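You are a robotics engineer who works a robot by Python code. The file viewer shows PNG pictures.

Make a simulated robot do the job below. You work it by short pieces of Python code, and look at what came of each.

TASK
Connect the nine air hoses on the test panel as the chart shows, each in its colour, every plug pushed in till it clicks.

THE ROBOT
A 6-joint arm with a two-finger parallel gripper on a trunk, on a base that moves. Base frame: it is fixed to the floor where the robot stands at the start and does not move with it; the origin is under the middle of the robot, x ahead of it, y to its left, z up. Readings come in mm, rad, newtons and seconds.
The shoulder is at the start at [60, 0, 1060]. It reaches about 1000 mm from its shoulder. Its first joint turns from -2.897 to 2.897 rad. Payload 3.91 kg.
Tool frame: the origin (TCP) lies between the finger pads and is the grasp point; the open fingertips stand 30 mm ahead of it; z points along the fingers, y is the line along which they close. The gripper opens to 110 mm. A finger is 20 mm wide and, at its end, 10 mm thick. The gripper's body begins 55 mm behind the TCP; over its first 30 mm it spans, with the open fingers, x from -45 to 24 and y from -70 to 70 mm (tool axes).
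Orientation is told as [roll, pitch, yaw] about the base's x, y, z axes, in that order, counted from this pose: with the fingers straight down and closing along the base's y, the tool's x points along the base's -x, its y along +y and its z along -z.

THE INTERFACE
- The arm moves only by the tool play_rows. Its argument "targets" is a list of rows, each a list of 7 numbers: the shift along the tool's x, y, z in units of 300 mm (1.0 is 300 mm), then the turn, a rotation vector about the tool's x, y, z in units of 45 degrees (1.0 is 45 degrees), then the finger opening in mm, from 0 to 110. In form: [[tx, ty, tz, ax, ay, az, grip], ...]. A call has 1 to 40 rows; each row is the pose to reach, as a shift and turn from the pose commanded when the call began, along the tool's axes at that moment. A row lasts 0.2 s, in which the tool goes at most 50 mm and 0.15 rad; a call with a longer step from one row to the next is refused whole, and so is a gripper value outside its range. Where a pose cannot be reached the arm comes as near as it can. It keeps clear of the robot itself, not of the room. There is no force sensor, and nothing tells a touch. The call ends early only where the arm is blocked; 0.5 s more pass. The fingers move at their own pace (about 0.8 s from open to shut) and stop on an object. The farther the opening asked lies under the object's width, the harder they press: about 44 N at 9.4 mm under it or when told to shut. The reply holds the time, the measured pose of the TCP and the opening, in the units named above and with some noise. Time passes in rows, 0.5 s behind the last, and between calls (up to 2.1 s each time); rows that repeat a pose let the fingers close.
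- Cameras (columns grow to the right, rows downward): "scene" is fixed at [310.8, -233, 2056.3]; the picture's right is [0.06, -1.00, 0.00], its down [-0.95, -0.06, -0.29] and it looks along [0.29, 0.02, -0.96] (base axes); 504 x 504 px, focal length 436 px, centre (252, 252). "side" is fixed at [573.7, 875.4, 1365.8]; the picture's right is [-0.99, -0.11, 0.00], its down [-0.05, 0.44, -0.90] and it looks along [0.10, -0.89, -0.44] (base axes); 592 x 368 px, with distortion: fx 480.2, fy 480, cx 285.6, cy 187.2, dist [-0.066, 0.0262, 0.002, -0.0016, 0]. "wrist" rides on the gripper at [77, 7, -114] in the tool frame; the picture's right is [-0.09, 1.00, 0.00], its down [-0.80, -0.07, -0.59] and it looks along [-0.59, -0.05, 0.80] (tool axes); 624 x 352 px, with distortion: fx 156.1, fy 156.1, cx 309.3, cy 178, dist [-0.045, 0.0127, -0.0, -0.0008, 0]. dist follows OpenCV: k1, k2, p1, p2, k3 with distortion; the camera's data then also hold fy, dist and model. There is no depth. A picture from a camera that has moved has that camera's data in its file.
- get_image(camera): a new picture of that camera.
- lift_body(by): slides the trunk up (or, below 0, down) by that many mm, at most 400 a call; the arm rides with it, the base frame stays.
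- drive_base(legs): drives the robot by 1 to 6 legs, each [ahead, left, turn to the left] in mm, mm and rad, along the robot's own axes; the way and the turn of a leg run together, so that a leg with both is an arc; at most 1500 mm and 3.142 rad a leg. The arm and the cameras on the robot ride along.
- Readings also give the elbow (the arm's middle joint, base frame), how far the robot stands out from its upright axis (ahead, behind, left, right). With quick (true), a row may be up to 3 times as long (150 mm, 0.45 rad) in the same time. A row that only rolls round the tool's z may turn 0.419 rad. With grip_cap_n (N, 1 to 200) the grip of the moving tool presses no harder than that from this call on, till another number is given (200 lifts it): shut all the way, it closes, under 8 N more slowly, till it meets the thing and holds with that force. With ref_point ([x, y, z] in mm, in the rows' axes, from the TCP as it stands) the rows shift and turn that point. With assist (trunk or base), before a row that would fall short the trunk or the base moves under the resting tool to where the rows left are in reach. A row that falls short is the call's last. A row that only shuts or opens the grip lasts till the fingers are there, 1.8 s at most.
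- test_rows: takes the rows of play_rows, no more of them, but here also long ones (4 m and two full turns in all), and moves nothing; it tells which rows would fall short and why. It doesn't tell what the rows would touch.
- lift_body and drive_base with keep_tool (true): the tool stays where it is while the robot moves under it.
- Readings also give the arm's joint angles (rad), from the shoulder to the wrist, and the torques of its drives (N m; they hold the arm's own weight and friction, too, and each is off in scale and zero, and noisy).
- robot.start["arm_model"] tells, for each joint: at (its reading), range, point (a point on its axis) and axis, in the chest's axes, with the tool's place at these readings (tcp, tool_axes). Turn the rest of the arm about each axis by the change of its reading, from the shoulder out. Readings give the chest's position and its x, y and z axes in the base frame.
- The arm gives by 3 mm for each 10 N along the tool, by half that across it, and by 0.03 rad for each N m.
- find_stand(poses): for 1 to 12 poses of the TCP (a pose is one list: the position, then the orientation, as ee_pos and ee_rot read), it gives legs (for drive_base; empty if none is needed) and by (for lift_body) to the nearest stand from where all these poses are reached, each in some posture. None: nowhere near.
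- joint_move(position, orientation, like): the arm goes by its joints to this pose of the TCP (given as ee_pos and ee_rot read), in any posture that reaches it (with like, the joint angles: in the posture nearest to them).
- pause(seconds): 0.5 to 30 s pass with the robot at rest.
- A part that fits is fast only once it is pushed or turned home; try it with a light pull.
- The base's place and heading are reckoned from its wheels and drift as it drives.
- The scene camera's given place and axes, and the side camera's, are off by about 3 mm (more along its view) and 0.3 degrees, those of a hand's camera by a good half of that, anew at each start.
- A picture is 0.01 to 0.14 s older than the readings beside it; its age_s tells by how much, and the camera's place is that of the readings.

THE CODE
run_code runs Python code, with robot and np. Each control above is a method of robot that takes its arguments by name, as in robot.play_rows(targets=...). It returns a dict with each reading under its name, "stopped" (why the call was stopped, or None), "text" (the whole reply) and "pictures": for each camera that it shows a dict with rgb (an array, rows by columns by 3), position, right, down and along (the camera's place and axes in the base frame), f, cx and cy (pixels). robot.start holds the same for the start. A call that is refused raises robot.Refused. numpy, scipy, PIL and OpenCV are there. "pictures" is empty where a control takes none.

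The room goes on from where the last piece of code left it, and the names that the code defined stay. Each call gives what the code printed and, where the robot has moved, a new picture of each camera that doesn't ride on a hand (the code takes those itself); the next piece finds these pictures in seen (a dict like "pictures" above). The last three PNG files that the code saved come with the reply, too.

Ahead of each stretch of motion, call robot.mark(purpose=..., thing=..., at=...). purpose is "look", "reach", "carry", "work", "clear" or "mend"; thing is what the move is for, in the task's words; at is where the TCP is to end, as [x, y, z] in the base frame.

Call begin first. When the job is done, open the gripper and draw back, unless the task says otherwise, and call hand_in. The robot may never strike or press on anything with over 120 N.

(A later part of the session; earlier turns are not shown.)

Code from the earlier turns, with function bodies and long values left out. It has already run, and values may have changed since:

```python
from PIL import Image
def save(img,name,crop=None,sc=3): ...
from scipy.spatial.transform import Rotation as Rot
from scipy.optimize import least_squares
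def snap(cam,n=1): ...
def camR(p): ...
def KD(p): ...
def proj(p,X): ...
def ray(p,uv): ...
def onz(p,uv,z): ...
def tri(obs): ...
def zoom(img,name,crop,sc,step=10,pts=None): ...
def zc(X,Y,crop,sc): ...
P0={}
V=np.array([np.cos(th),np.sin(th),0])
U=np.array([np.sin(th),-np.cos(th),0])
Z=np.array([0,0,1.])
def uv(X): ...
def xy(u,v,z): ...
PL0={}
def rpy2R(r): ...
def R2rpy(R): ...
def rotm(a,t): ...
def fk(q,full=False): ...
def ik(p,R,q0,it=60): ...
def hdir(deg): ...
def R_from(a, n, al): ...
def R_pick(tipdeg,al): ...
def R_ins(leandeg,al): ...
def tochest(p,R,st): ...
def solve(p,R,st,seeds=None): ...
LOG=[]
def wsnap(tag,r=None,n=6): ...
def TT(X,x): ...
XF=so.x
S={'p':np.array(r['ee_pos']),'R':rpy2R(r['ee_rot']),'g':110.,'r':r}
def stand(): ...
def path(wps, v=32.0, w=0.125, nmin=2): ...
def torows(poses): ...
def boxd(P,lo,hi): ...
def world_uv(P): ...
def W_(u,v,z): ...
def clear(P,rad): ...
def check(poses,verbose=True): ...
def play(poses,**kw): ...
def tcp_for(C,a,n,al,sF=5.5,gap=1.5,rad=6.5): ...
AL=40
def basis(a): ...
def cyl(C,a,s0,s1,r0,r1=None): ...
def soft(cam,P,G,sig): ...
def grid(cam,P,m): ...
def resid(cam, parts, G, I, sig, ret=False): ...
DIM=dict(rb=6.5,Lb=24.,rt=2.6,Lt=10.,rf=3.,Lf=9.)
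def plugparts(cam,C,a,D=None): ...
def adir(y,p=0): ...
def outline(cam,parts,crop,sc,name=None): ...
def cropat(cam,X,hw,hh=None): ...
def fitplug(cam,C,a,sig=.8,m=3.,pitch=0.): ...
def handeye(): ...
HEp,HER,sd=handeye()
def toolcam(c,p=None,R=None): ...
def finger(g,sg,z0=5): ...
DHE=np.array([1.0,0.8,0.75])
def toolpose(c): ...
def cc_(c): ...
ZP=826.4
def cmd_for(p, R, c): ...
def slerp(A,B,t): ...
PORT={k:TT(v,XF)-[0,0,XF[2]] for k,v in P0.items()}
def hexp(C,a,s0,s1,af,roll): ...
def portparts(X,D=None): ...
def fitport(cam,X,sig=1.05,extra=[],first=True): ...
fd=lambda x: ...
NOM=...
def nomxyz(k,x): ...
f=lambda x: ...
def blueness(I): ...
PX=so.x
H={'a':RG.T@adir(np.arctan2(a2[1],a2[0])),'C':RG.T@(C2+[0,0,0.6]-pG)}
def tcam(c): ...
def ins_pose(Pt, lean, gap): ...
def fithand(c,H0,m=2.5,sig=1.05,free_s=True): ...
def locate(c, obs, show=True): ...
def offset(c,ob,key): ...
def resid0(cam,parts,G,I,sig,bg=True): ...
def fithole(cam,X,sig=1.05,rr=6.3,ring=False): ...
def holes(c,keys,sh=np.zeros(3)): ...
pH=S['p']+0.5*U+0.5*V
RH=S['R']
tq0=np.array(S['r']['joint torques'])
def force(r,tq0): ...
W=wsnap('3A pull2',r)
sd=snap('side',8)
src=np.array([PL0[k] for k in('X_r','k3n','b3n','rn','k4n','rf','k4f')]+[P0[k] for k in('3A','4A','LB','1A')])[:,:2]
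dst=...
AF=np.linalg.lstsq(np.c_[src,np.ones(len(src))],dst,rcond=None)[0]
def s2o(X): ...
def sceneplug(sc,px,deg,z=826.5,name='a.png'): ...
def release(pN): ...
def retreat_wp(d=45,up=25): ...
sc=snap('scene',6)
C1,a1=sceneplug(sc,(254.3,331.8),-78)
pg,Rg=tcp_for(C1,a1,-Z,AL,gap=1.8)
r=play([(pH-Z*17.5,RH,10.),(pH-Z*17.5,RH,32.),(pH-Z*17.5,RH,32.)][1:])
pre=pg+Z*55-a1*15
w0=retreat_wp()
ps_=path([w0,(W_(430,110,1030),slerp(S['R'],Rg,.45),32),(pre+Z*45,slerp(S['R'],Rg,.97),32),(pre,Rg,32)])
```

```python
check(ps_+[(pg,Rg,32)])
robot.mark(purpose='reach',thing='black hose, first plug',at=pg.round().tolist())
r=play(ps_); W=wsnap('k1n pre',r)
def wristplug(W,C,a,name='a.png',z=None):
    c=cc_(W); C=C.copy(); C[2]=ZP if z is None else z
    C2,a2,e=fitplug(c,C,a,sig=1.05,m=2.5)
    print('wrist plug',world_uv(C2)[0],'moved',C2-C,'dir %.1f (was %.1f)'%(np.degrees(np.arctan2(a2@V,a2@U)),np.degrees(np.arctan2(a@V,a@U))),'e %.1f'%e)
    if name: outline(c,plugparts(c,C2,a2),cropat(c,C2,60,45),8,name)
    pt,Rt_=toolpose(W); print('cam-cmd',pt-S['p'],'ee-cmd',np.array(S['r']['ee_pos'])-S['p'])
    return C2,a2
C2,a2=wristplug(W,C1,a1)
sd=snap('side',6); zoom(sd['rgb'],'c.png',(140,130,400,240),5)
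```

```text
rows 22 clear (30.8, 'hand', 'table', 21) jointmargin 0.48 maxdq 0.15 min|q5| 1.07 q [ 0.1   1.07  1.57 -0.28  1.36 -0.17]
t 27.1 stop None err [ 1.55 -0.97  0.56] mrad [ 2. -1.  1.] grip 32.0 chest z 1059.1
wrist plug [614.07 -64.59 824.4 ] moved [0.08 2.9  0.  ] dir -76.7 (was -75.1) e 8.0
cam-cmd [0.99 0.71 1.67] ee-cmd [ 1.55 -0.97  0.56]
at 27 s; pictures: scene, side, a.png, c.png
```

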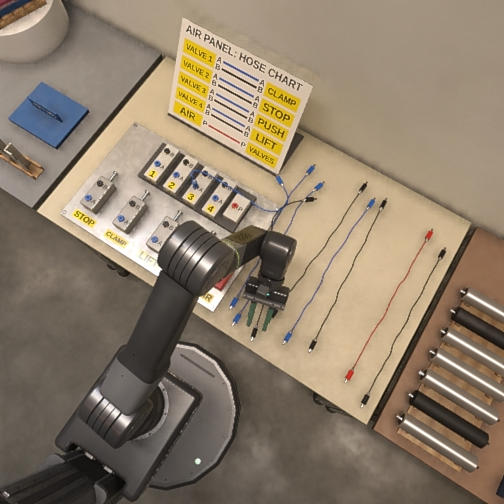

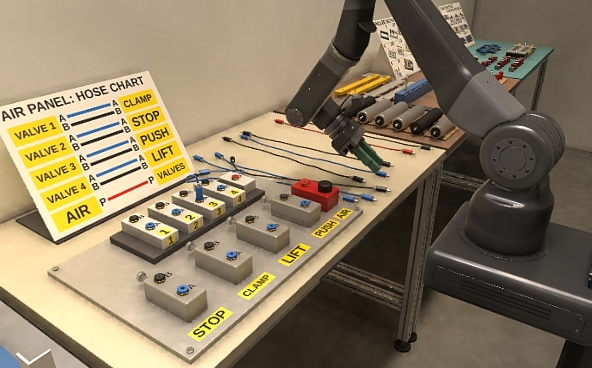

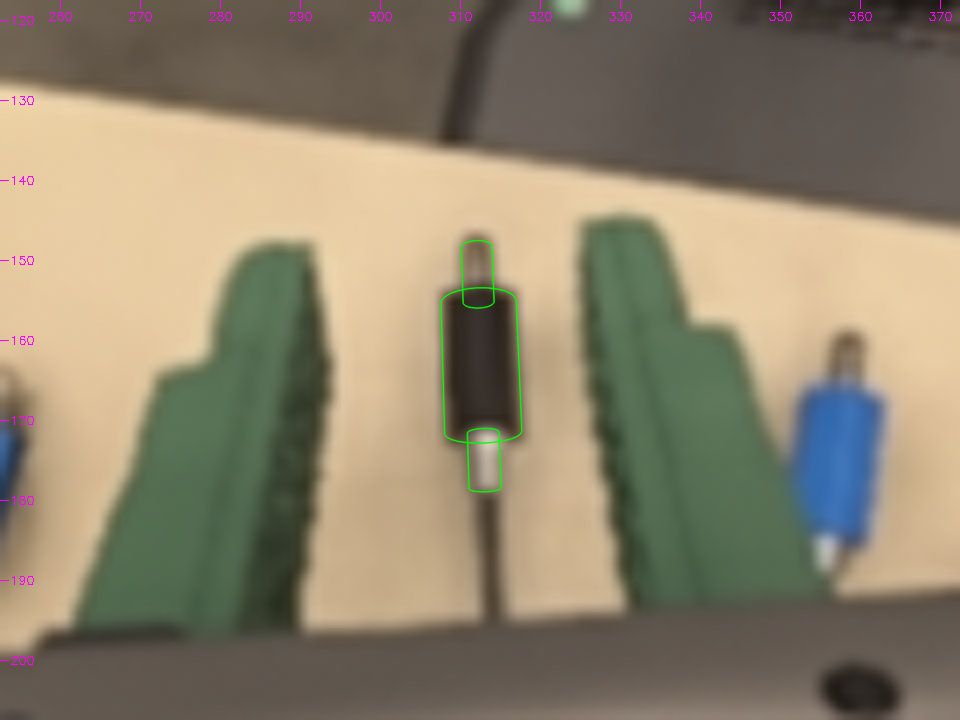

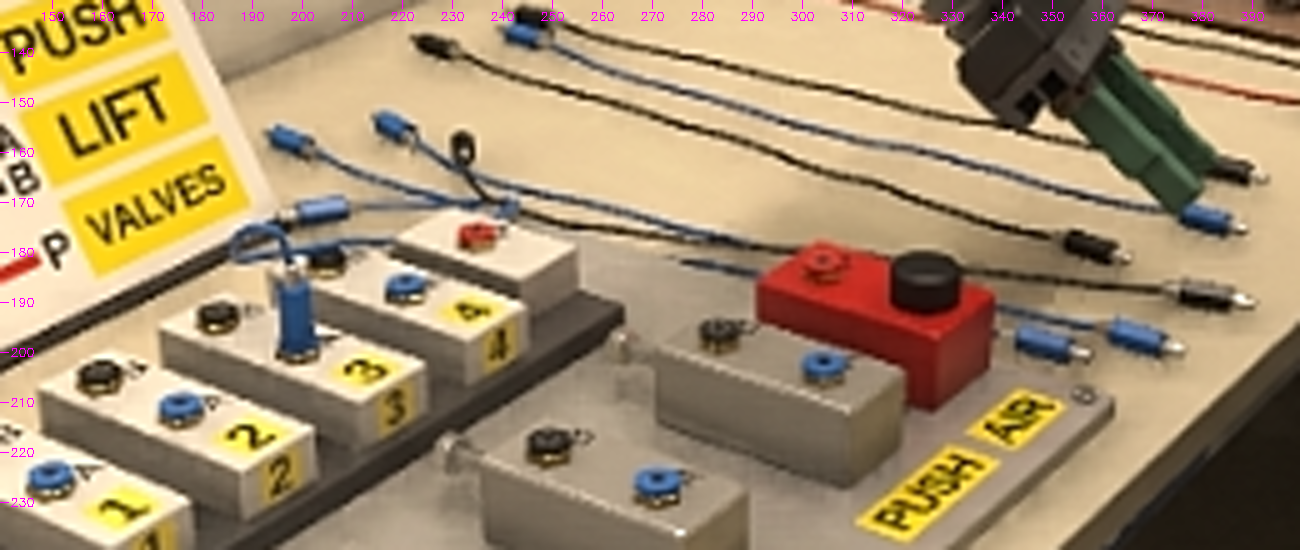

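```python
def descend(W,C,a,al,gap=1.2,op=30,sF=5.5,n=-Z):
    pg,Rg=tcp_for(C,a,n,al,gap=gap,sF=sF); pt,Rc=toolpose(W)
    dz=0.35*(pt-S['p'])[2]+0.35*(np.array(S['r']['ee_pos'])-S['p'])[2]
    off=pt-S['p']; off[2]=dz
    er=(Rot.from_matrix(Rc@S['R'].T).as_rotvec()+Rot.from_matrix(rpy2R(S['r']['ee_rot'])@S['R'].T).as_rotvec())*.35
    pc=pg-off; Rc=Rot.from_rotvec(-er).as_matrix()@Rg
    ps_=path([(pc+Z*18,Rc,op),(pc,Rc,op)],v=22); check(ps_); return ps_,pg,Rg
def inhand(W,C,a,name='b.png'):
    global H
    pt,Rt_=toolpose(W); ee=np.array(S['r']['ee_pos'])
    print('cam-cmd',pt-S['p'],'ee-cmd',ee-S['p'])
    pz=pt.copy(); pz[2]=S['p'][2]+0.35*(pt-S['p'])[2]+0.35*(ee-S['p'])[2]
    Ra=Rot.from_matrix([Rt_,rpy2R(S['r']['ee_rot']),S['R']]).mean().as_matrix()
    H={'a':Ra.T@a,'C':Ra.T@(C+[0,0,0.6]-pz)}; H['a'][1]=0; H['a']/=np.linalg.norm(H['a']); H['C'][1]=-0.4
    d,e=fithand(W,H); H['C']=H['C']+[0,d[0],0]+H['a']*d[1]
    n=np.array([-H['a'][2],0,H['a'][0]])
    print('tip fit',d,round(e,1),'H',H,'s',H['C']@H['a'],'n',H['C']@n)
    outline(tcam(W),plugparts(tcam(W),H['C'],H['a']),(280,120,340,195),10,name)
def fithand(c,H0,m=2.2,sig=1.05):
    tc=tcam(c); a=H0['a']; h=DIM['Lb']/2; x=np.zeros(2)
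    def parts(x):
        C=H0['C']+np.array([0,x[0],0])+a*x[1]; return [cyl(C,a,-h,h,DIM['rb']),cyl(C,a,h,h+DIM['Lt'],DIM['rt'])]
    for it in range(2):
        G,I=grid(tc,cyl(H0['C']+np.array([0,x[0],0])+a*x[1],a,h+6,h+DIM['Lt'],DIM['rt']),m); x0=x.copy()
        so=least_squares(lambda d:resid0(tc,parts(x0+d-10),G,I,sig),[10.,10.],diff_step=5e-3); x=x0+so.x-10
    return x,so.fun.std()
print('old',H,H['C']@H['a'],H['C']@np.array([-H['a'][2],0,H['a'][0]]),fithand(LOG[3],H))
ps_,pg,Rg=descend(W,C2,a2,AL)
r=play(ps_+[(ps_[-1][0],ps_[-1][1],0.)]); W=wsnap('k1n closed',r); inhand(W,C2,a2)
```

```text
old {'a': array([0.64, 0.  , 0.77]), 'C': array([-5.42, -0.48, 25.98])} 16.4295724252782 20.84055899916454 (array([-0.06,  0.16]), np.float64(8.144401700139072))
rows 4 clear (29.3, 'hand', 'table', 3) jointmargin 0.56 maxdq 0.05 min|q5| 1.36 q [ 0.1   1.07  1.56 -0.26  1.36 -0.16]
t 28.8 stop None err [1.55 0.33 0.43] mrad [ 3. -0.  2.] grip 14.3 chest z 1059.1
cam-cmd [-0.35  0.05  1.01] ee-cmd [1.55 0.33 0.43]
tip fit [-0.02  0.66] 12.0 H {'a': array([0.64, 0.  , 0.77]), 'C': array([-4.96, -0.42, 26.39])} s 17.025755760369055 n 20.77107232270139
at 29 s; pictures: scene, side, b.png
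```

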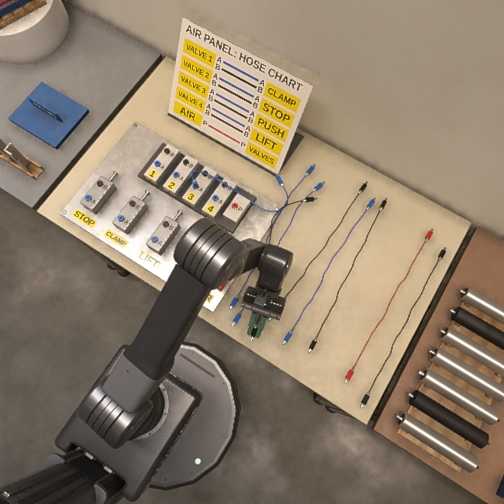

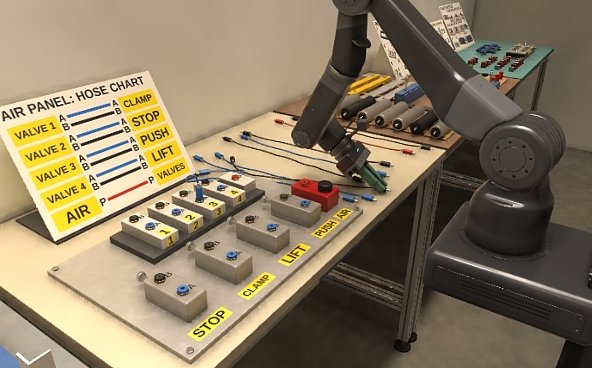

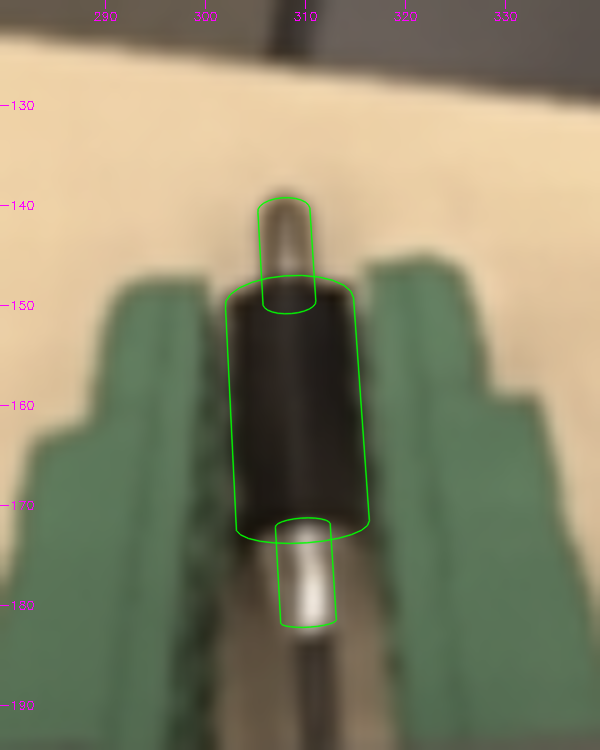

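```python
def carry(key,lean,via,gap=9,up=45):
    pi_,Ri_=ins_pose(nomxyz(key,PX),lean,gap); R1=S['R']
    wp=[(p,(t if isinstance(t,np.ndarray) else slerp(R1,Ri_,t)),0) for p,t in via]+[(pi_+Z*up,Ri_,0),(pi_,Ri_,0)]
    ps_=path(wp); check(ps_); t=robot.test_rows(targets=torows(ps_[:40]))['text']; print(t)
    return ps_,pi_,t
def sidecheck(key,name='c.png',hw=28):
    sd=snap('side',8); X=P0[key]; zoom(sd['rgb'],name,cropat(sd,X+Z*22,hw),13,pts=proj(sd,[X+Z*h for h in(0,10,20,32,45,55)])); return sd
ps_,pi_,t=carry('PB',0,[(S['p']+Z*45+V*8,0.04),(W_(540,20,1010),0.5)])
robot.mark(purpose='carry',thing='black hose, first plug to PUSH B',at=(pi_-Z*20).round().tolist())
if t=='every row is in reach':
    r=play(ps_); W=wsnap('PB hover',r)
    zoom(W['rgb'],'b.png',(210,60,410,195),7,pts=proj(cc_(W),[nomxyz(k,PX) for k in NOM]))
    sd=sidecheck('PB')
```

```text
rows 20 clear (48.6, 'hand', 'table', 0) jointmargin 0.61 maxdq 0.16 min|q5| 1.01 q [ 0.01  0.75  1.6   0.86  1.01 -2.14]
every row is in reach
t 33.3 stop None err [-0.45 -0.05 -0.58] mrad [-1.  5. -4.] grip 0.0 chest z 1059.1
at 33 s; pictures: scene, side, b.png, c.png
```

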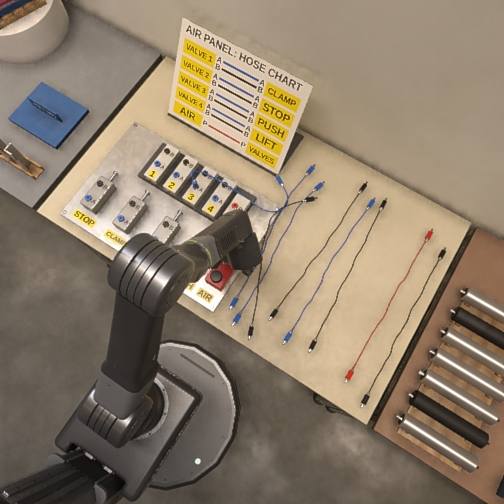

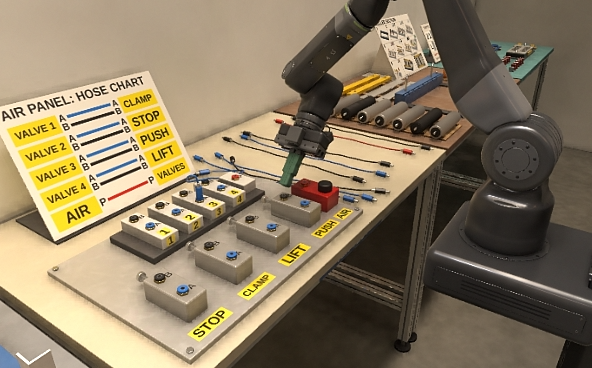

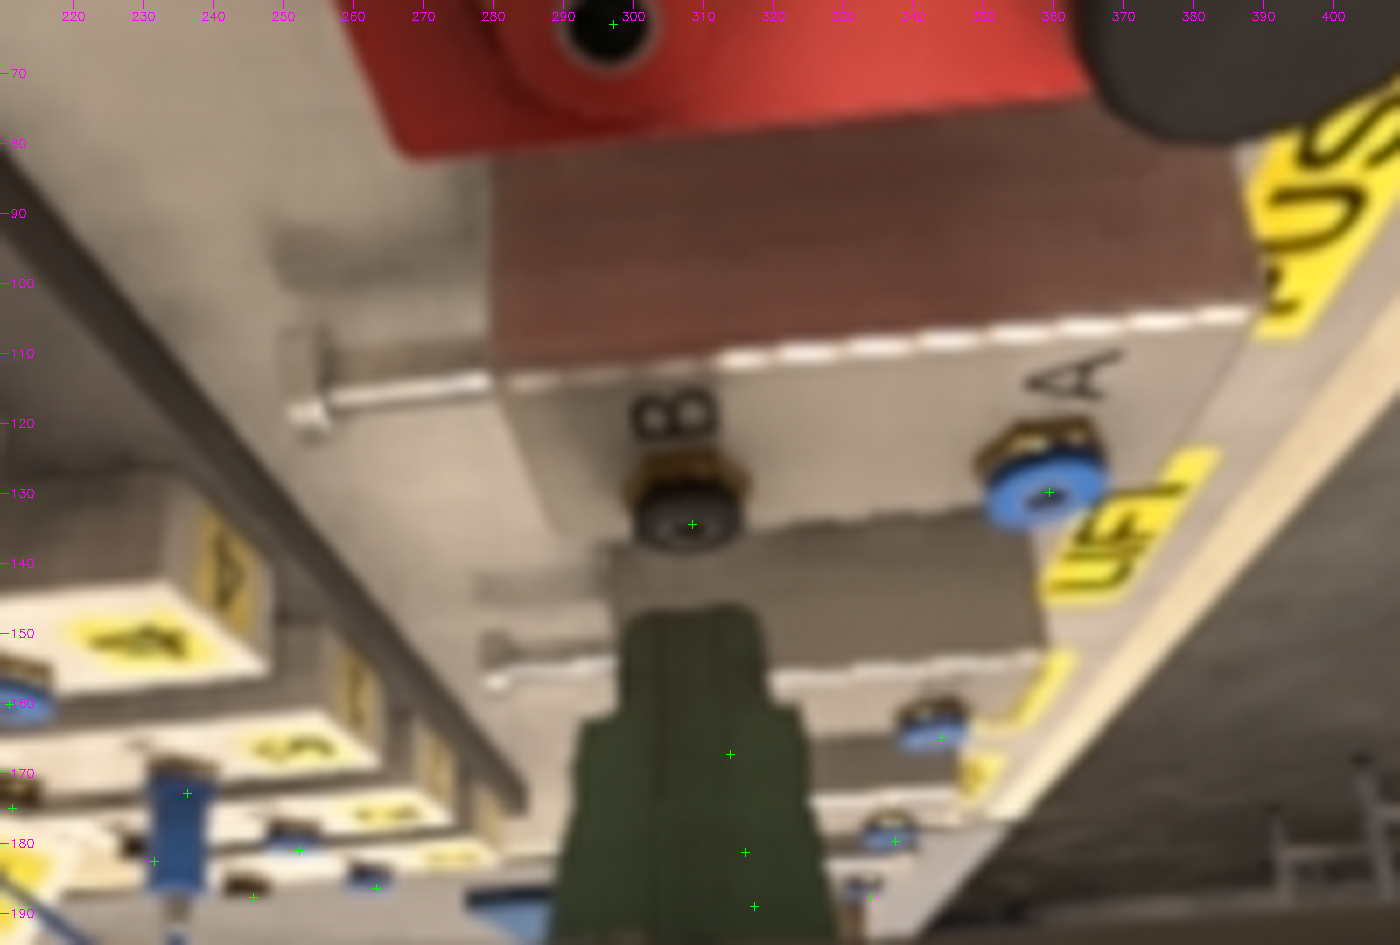

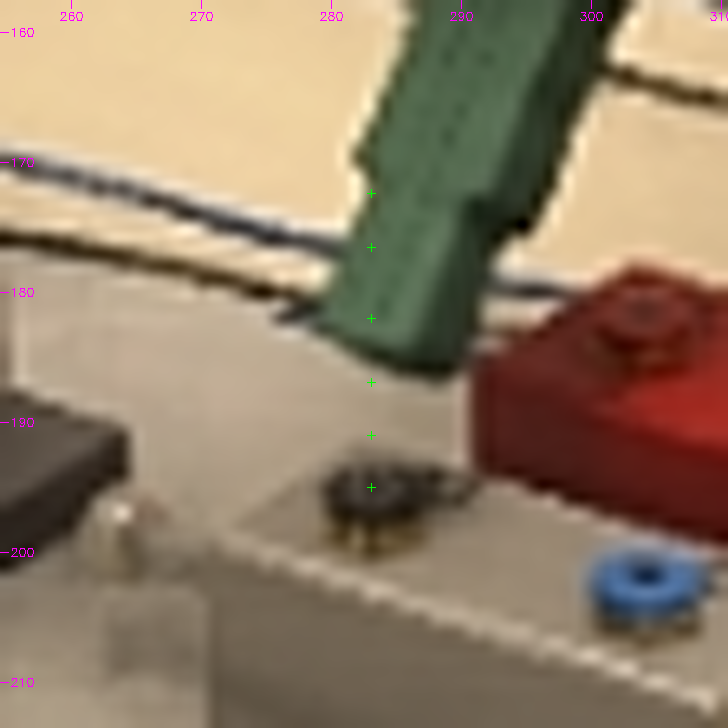

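```python
ob,im=holes(W,['AP','PB','PA']); x,q,cov=locate(W,ob); Rq=camR(q)@HER.T; pq=q['position']-Rq@(HEp+DHE)
off=P0['PB']-(nomxyz('PB',PX)+x[:3]); print(off)
fp=[finger(0,sg,5)@Rq.T+pq+off for sg in(-1,1)]
im1=outline(sd,fp,cropat(sd,P0['PB']+Z*28,18),22)
sc=snap('scene',8)
C1,a1=sceneplug(sc,(251,332),-78,name=None)
im2=outline(sc,plugparts(sc,onz(sc,(251,332),826.5),hdir(-78)),(220,270,292,342),11)
Image.fromarray(np.hstack([im1,im2])).save('a.png')
Image.fromarray(np.hstack([zoom(c['rgb'],None,(290,130,328,190),14) for c in LOG if c['tag'] in('X_r at','X_r closed','k1n closed')])).save('b.png')
```

```text
shift [-0.27 -1.22  1.43 -1.99  0.45  2.65] res [-0.3  0.5 -0.3 -0.4  0.5 -0.3]
[ 3.    5.1  -0.39]
scene plug uv [605.69 -67.42 826.5 ] dir -68.3 e 11.3
at 33 s; pictures: a.png, b.png
```

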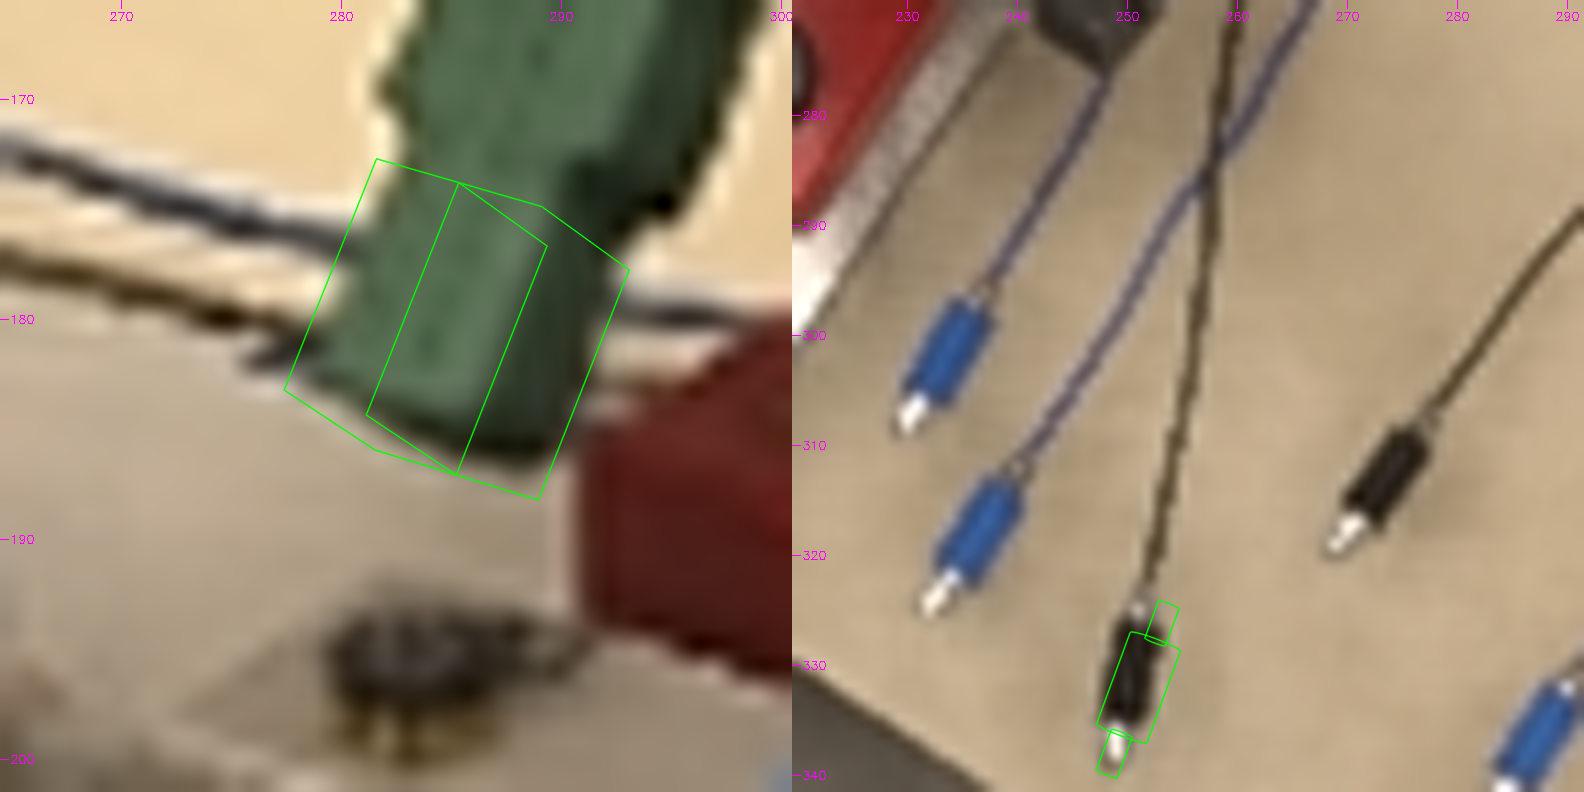

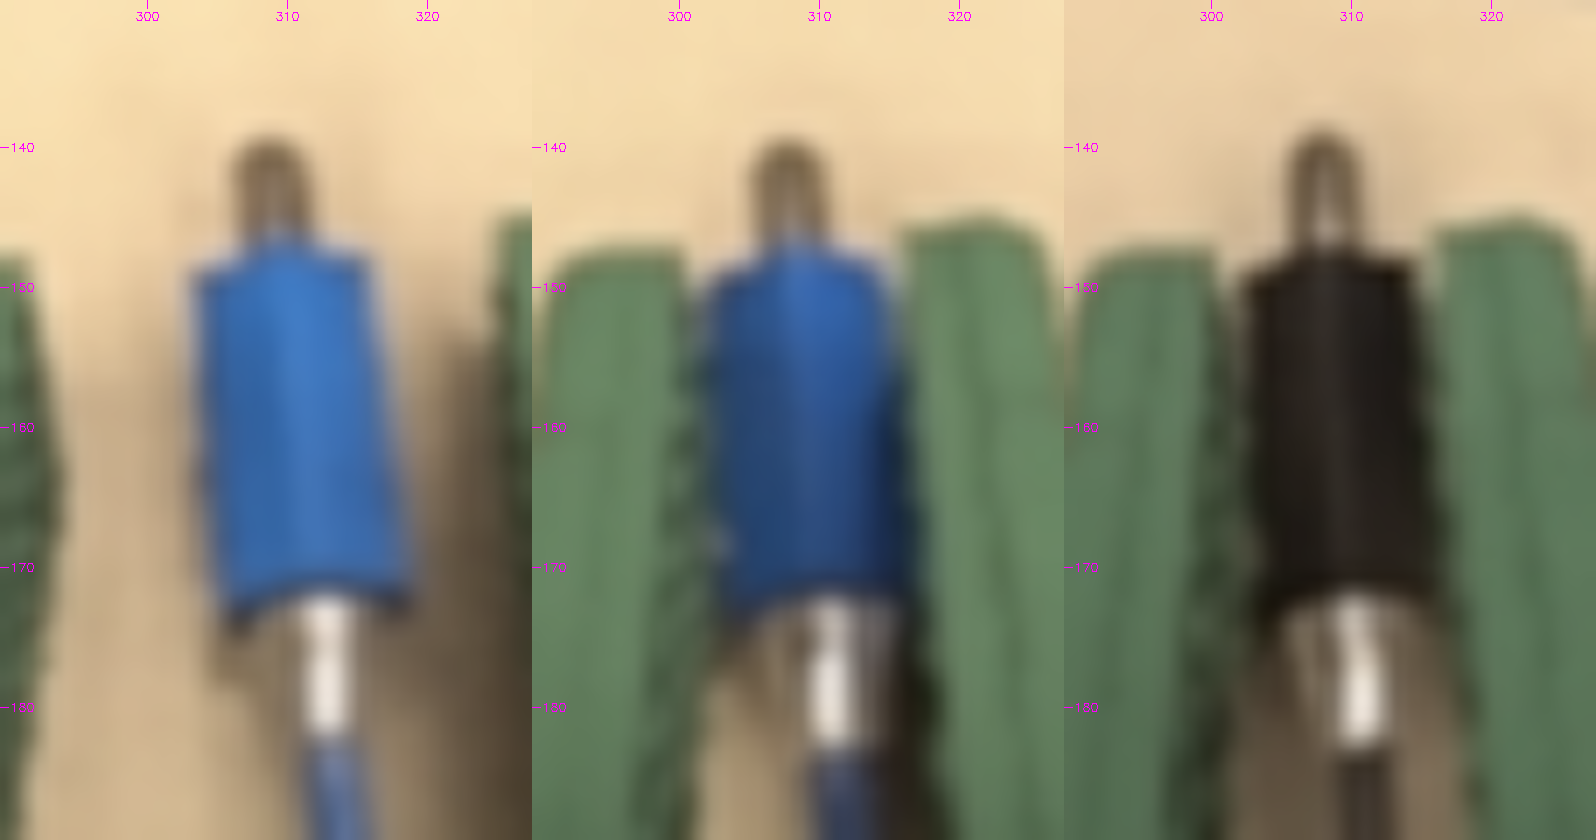

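```python
C1,a1=sceneplug(sc,(250.3,330.7),-68,name=None); C1=C1+[0,1.5,0]
pg,Rg=tcp_for(C1,a1,-Z,AL,gap=0)
pre=pg+Z*30-a1*8
ps_=path([(S['p']+Z*45+U*25,slerp(S['R'],Rg,.08),20),(W_(540,0,990),slerp(S['R'],Rg,.55),32),(pre+Z*45,slerp(S['R'],Rg,.97),32),(pre,Rg,32)]); check(ps_)
robot.mark(purpose='mend',thing='black hose plug that slipped',at=pg.round().tolist())
r=play(ps_); W=wsnap('k1n pre2',r); C2,a2=wristplug(W,C1,a1); print(r['joint torques'])
```

```text
scene plug uv [606.4  -66.74 826.5 ] dir -66.9 e 10.9
rows 18 clear (33.0, 'hand', 'air', 17) jointmargin 0.60 maxdq 0.16 min|q5| 1.02 q [ 0.02  1.    1.62 -0.33  1.36 -0.21]
t 37.3 stop None err [ 0.04 -0.52  1.96] mrad [1. 2. 1.] grip 32.0 chest z 1059.1
wrist plug [604.57 -66.8  824.4 ] moved [-0.79  1.4   0.  ] dir -66.3 (was -66.7) e 8.6
cam-cmd [0.12 0.15 1.33] ee-cmd [ 0.04 -0.52  1.96]
[0.42, -30.69, -0.02, -4.03, -0.73, 0.86, -0.04]
at 37 s; pictures: scene, side, a.png
```

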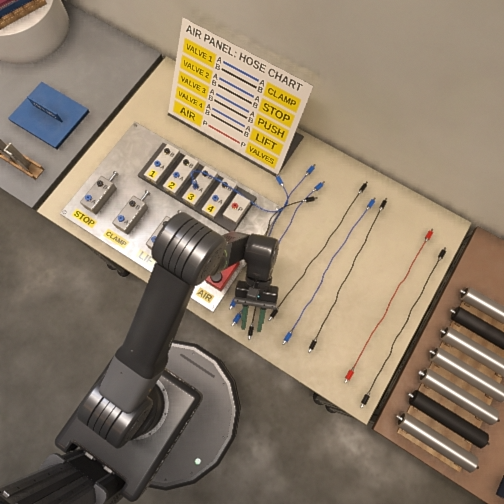

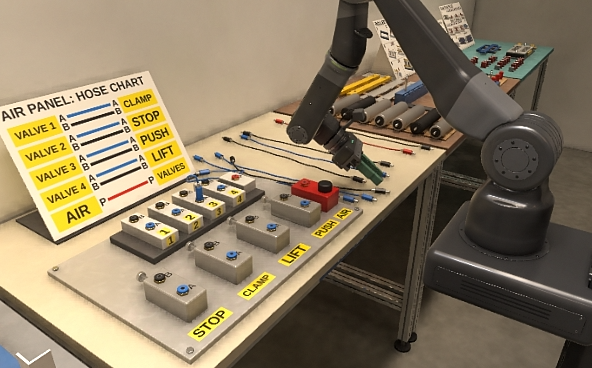

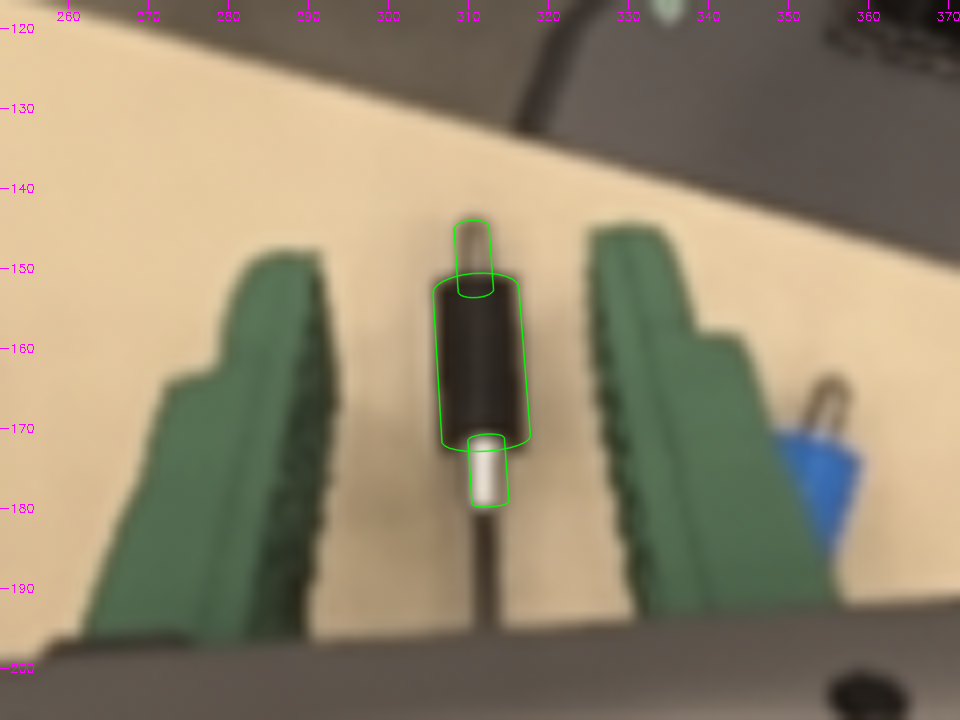

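```python
ps_,pg,Rg=descend(W,C2,a2,AL,gap=0)
r=play(ps_); tq0=np.array(r['joint torques']); print(tq0,S['p'],r['ee_pos']); z0=S['p'][2]
for i in range(3):
    r=play([(S['p']-Z*1.5,S['R'],30)]); F=force(r,tq0); print(np.array(r['joint torques']),'F %.1f'%F,'dz',S['p'][2]-z0,r['ee_pos'])
    if F>4: break
W=wsnap('k1n at2',r); C3,a3=wristplug(W,C2,a2)
```

```text
rows 3 clear (21.3, 'hand', 'air', 2) jointmargin 0.68 maxdq 0.04 min|q5| 1.29 q [ 0.03  1.06  1.64 -0.34  1.29 -0.19]
t 38.5 stop None err [-0.09  0.34  0.3 ] mrad [ 3.  6. -2.] grip 29.8 chest z 1059.2
[  0.26 -27.94  -0.04  -2.97  -0.01   0.04  -0.09] [ 467.39 -225.64  845.7 ] [467.3, -225.3, 846.0]
t 38.9 stop None err [-0.09  0.34  1.8 ] mrad [2. 8. 1.] grip 29.8 chest z 1060.6
[ -0.21 -25.85  -0.02  -2.84   0.3   -0.61  -0.04] F 6.4 dz -1.5 [467.3, -225.3, 846.0]
wrist plug [605.62 -67.16 824.4 ] moved [-0.81 -0.75  0.  ] dir -69.6 (was -66.3) e 7.8
cam-cmd [-0.49 -0.08  3.03] ee-cmd [-0.09  0.34  1.8 ]
at 39 s; pictures: scene, side, a.png
```

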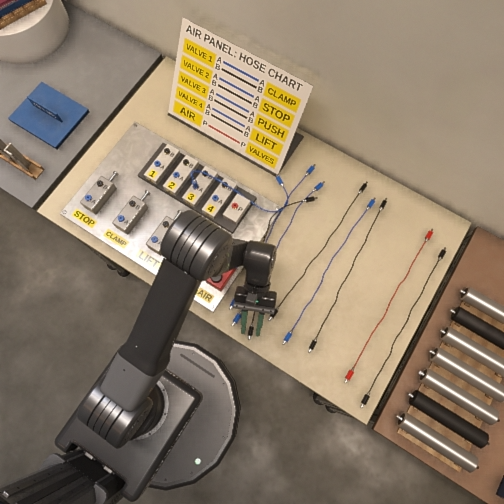

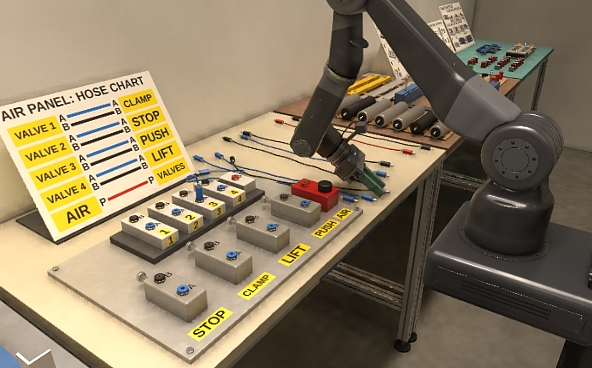

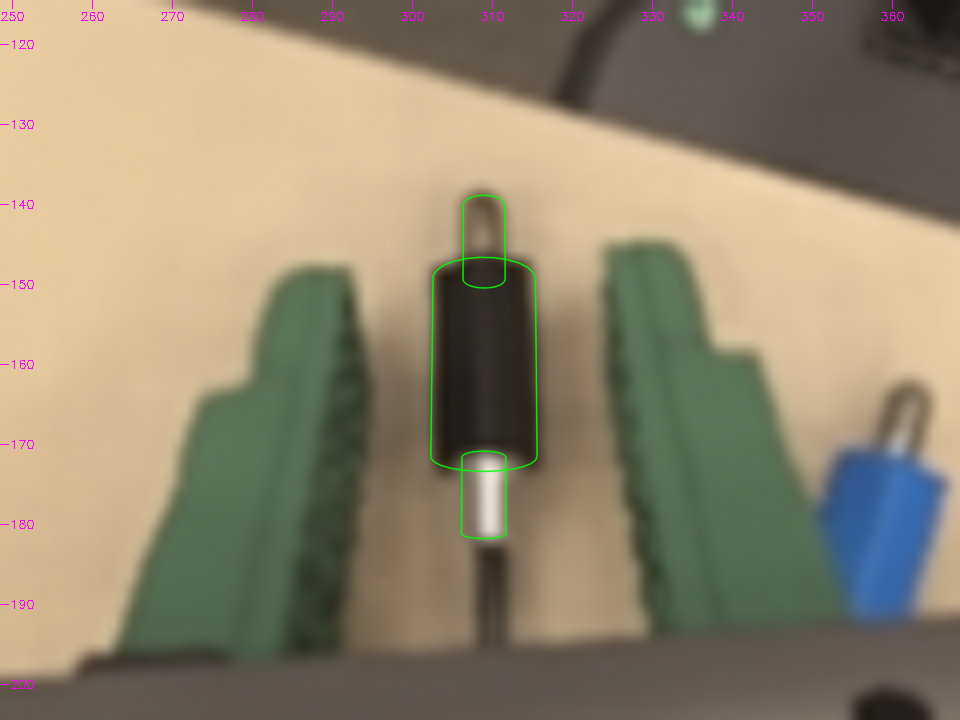

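```python
r=play([(S['p']+Z*2,S['R'],30.)]); print(r['joint torques'])
r=play([(S['p'],S['R'],0.)]); print(r['joint torques']); W=wsnap('k1n closed2',r); inhand(W,C2,a2,None)
im=[outline(tcam(W),plugparts(tcam(W),H['C'],H['a']),(285,125,335,195),10)]
r=play(path([(S['p']+Z*50+V*10,S['R'],0)],v=22)); W=wsnap('k1n lift',r)
im.append(outline(tcam(W),plugparts(tcam(W),H['C'],H['a']),(285,125,335,195),10)); Image.fromarray(np.hstack(im)).save('a.png')
sd=snap('side',8); zoom(sd['rgb'],'c.png',cropat(sd,C2+Z*50,30),13)
```

```text
t 39.3 stop None err [-0.09  0.34 -0.2 ] mrad [2. 8. 1.] grip 29.8 chest z 1060.4
[0.32, -30.67, -0.04, -2.42, -0.17, 0.48, -0.13]
t 40.1 stop None err [-0.19  0.64  0.  ] mrad [ 2. -1.  3.] grip 14.0 chest z 1060.5
[0.26, -29.98, -0.01, -2.46, -0.31, 0.56, -0.06]
cam-cmd [ 0.22 -0.31  0.92] ee-cmd [-0.19  0.64  0.  ]
tip fit [0.85 0.01] 10.4 H {'a': array([0.64, 0.  , 0.76]), 'C': array([-3.56,  0.45, 26.06])} s 17.630608397905068 n 19.518544737371275
t 41.2 stop None err [ 0.95 -0.03 -0.7 ] mrad [ 2. -2.  1.] grip 14.0 chest z 1060.5
at 41 s; pictures: scene, side, a.png, c.png
```

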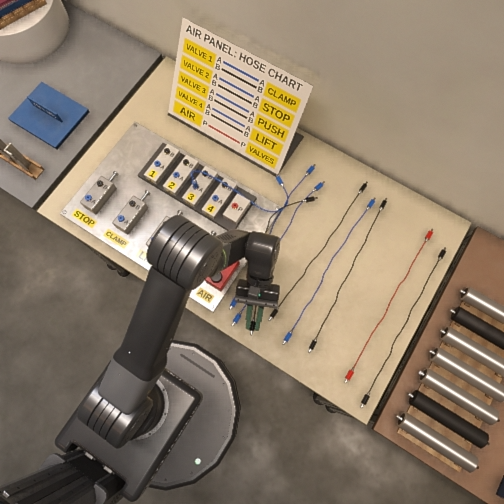

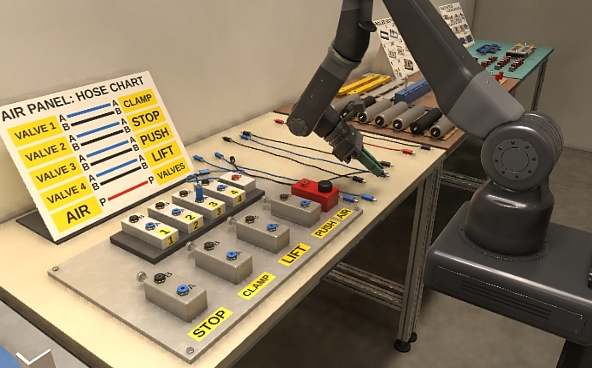

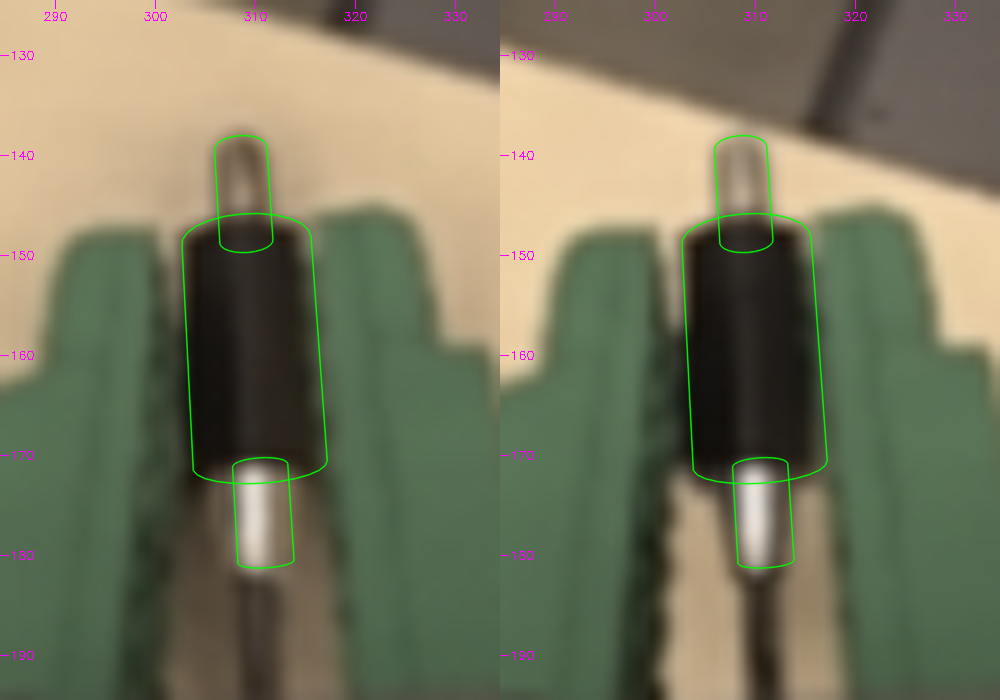

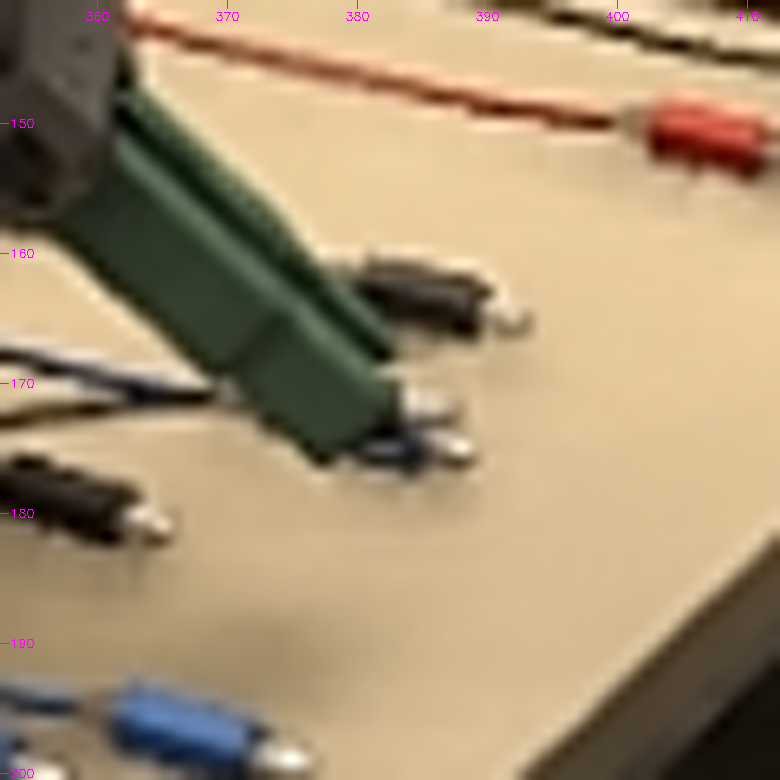

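```python
def skew():
    k=(H['C'][1]+0.45)/20.; H['a']=H['a']+[0,k,0]; H['a']/=np.linalg.norm(H['a']); H['C'][1]=-0.45+1.5*k; print('skew deg %.1f'%np.degrees(k))
skew()
ps_,pi_,t=carry('PB',0,[(W_(530,20,1000),0.5)])
robot.mark(purpose='carry',thing='black hose, first plug to PUSH B',at=(pi_-Z*20).round().tolist())
def hoverlook(key,r):
    W=wsnap(key+' hover',r)
    im=zoom(W['rgb'],None,(210,40,410,195),6,pts=proj(cc_(W),[nomxyz(k,PX) for k in NOM]))
    im2=outline(tcam(W),plugparts(tcam(W),H['C'],H['a']),(285,118,335,195),12)
    Image.fromarray(np.hstack([im[:924],im2[:924]])).save('b.png')
    return W,sidecheck(key)
if t=='every row is in reach':
    r=play(ps_); W,sd=hoverlook('PB',r)
    ob,im=holes(W,['AP','PB','PA'],np.array([-.3,-1.2,1.4])); Image.fromarray(im).save('a.png'); d=offset(W,ob,'PB')
```

```text
skew deg 2.6
rows 18 clear (51.9, 'hand', 'air', 0) jointmargin 0.63 maxdq 0.17 min|q5| 0.97 q [ 0.01  0.74  1.62  0.89  0.97 -2.19]
every row is in reach
t 45.2 stop None err [-1.09  0.19 -0.75] mrad [ 3.  2. -3.] grip 14.0 chest z 1060.5
shift [-0.61 -1.14  1.87 -2.53  0.85  2.64] res [-0.3  0.6 -0.7 -0.8  0.7 -0.2]
port - tip: u 0.92 v -0.22 z -5.51 tilt [ 0.16 -0.06]
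at 45 s; pictures: scene, side, b.png, c.png, a.png
```

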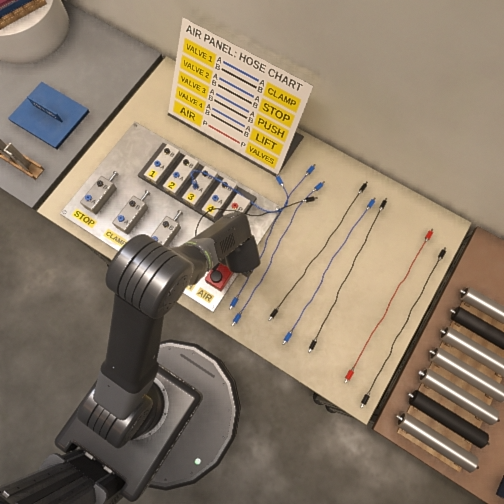

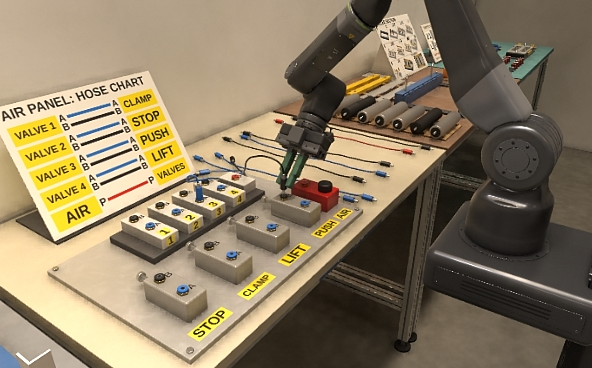

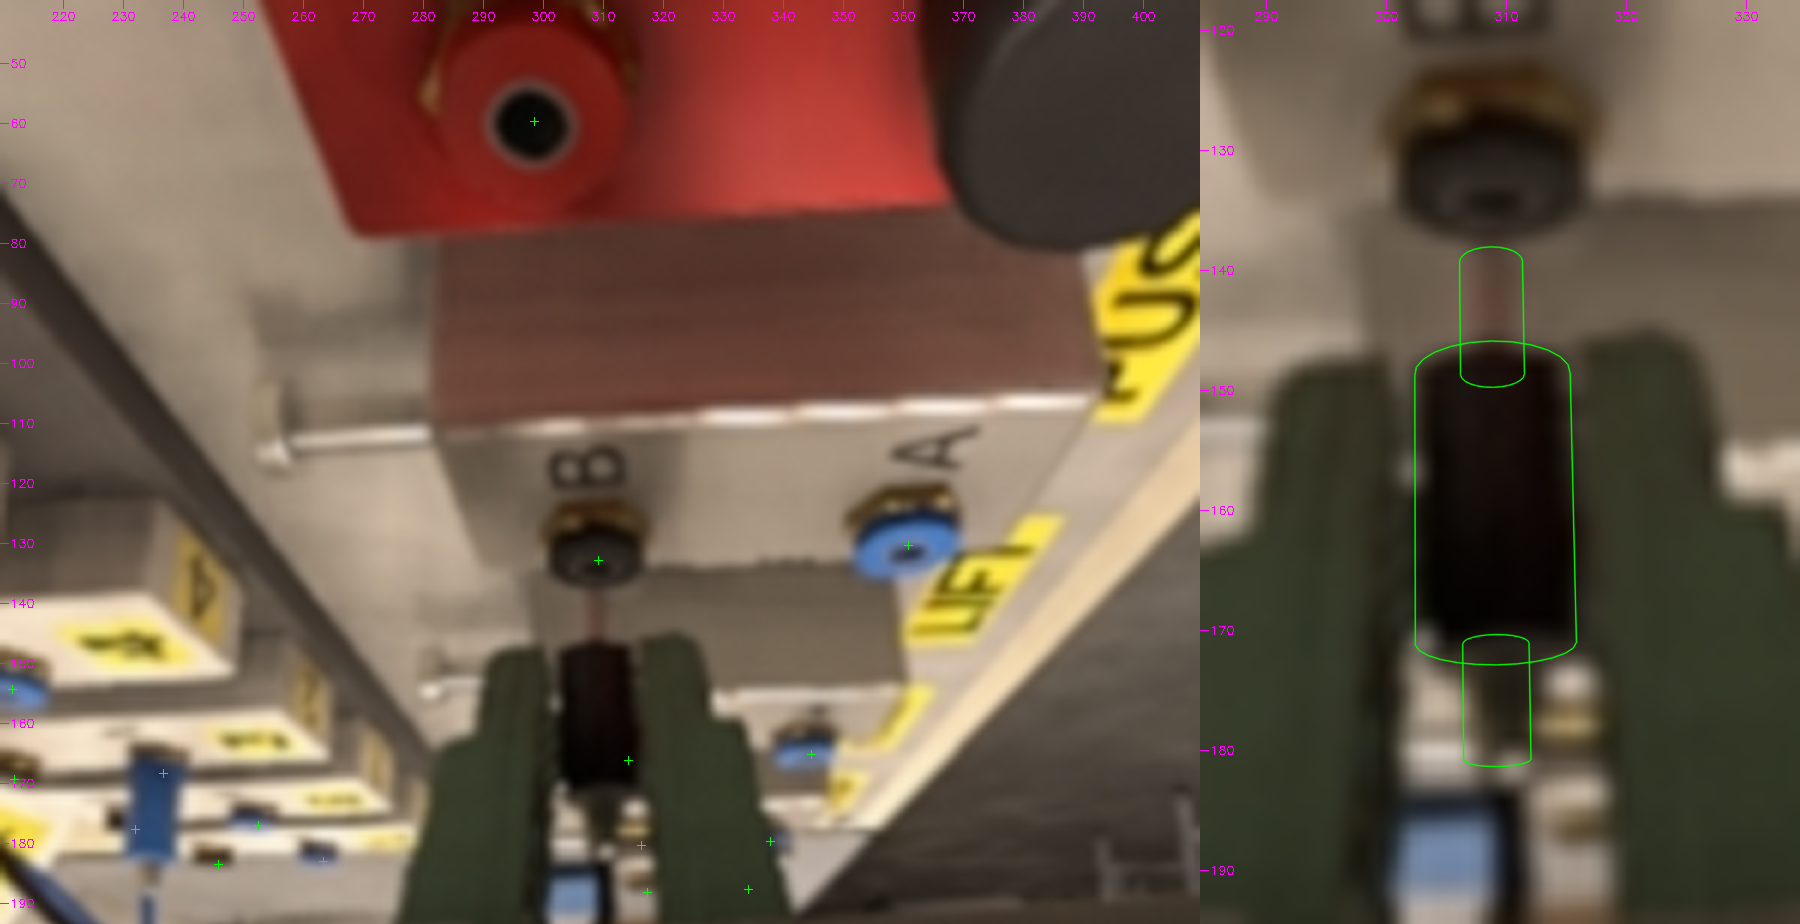

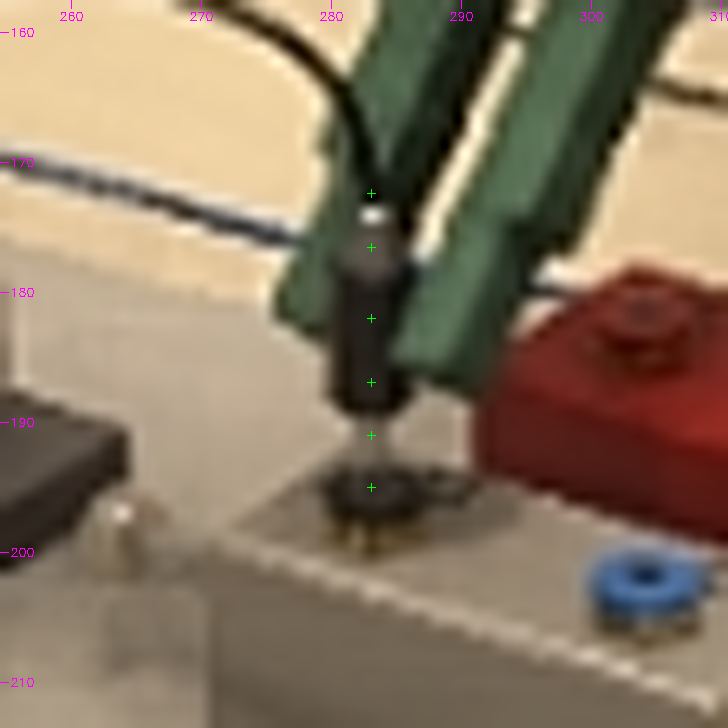

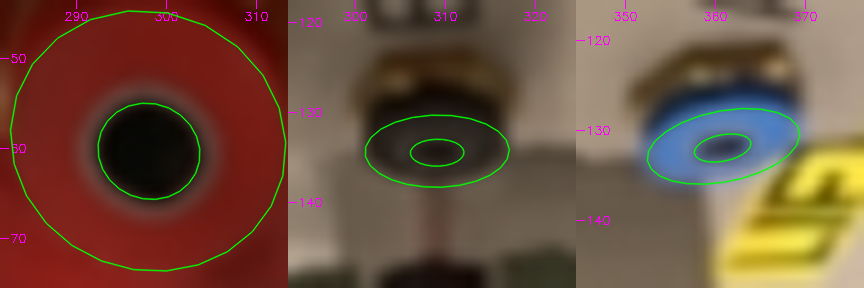

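```python
def insert(key,du,dv,gap,thing):
    global pH,RH,tq0,NEU
    pH=S['p']+du*U+dv*V; RH=S['R']; tq0=np.array(S['r']['joint torques']); NEU=gap+9.3
    robot.mark(purpose='work',thing=thing,at=(pH-Z*NEU).round().tolist())
    r=play([(pH-Z*h,RH,0) for h in(max(gap-3,1),gap+2,gap+7,NEU+2.5,NEU+6)]); F1=force(r,tq0); Wa=wsnap(key+' home',r,4)
    print('push %.1f N'%F1,r['joint torques'])
    ims=[outline(tcam(Wa),plugparts(tcam(Wa),H['C'],H['a']),(285,122,335,190),11)]
    if F1>32 or r['gripper_width']<13:
        Image.fromarray(ims[0]).save('a.png'); sidecheck(key); print('too hard, no pull'); return False
    r=play([(pH-Z*(NEU+1),RH,0),(pH-Z*(NEU-3.8),RH,0)]); F2=force(r,tq0); Wb=wsnap(key+' pull',r,4)
    print('pull %.1f N'%F2,r['joint torques'])
    ims.append(outline(tcam(Wb),plugparts(tcam(Wb),H['C'],H['a']),(285,122,335,190),11)); Image.fromarray(np.hstack(ims)).save('a.png')
    sidecheck(key,hw=22); return True
insert('PB',0.6,-0.2,5.7,'black hose plug into PUSH B')
```

```text
t 46.4 stop None err [ 1.17 -0.18  5.35] mrad [11. -2. -1.] grip 14.0 chest z 1060.4
push 11.6 N [1.13, -21.99, -0.03, -5.38, -0.91, -1.06, -0.03]
t 47.2 stop None err [ 0.77 -0.08 -2.75] mrad [-2.  6. -1.] grip 14.0 chest z 1059.5
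pull -14.3 N [0.52, -33.97, 0.0, -8.5, 0.84, 0.83, -0.07]
at 47 s; pictures: scene, side, a.png, c.png
```

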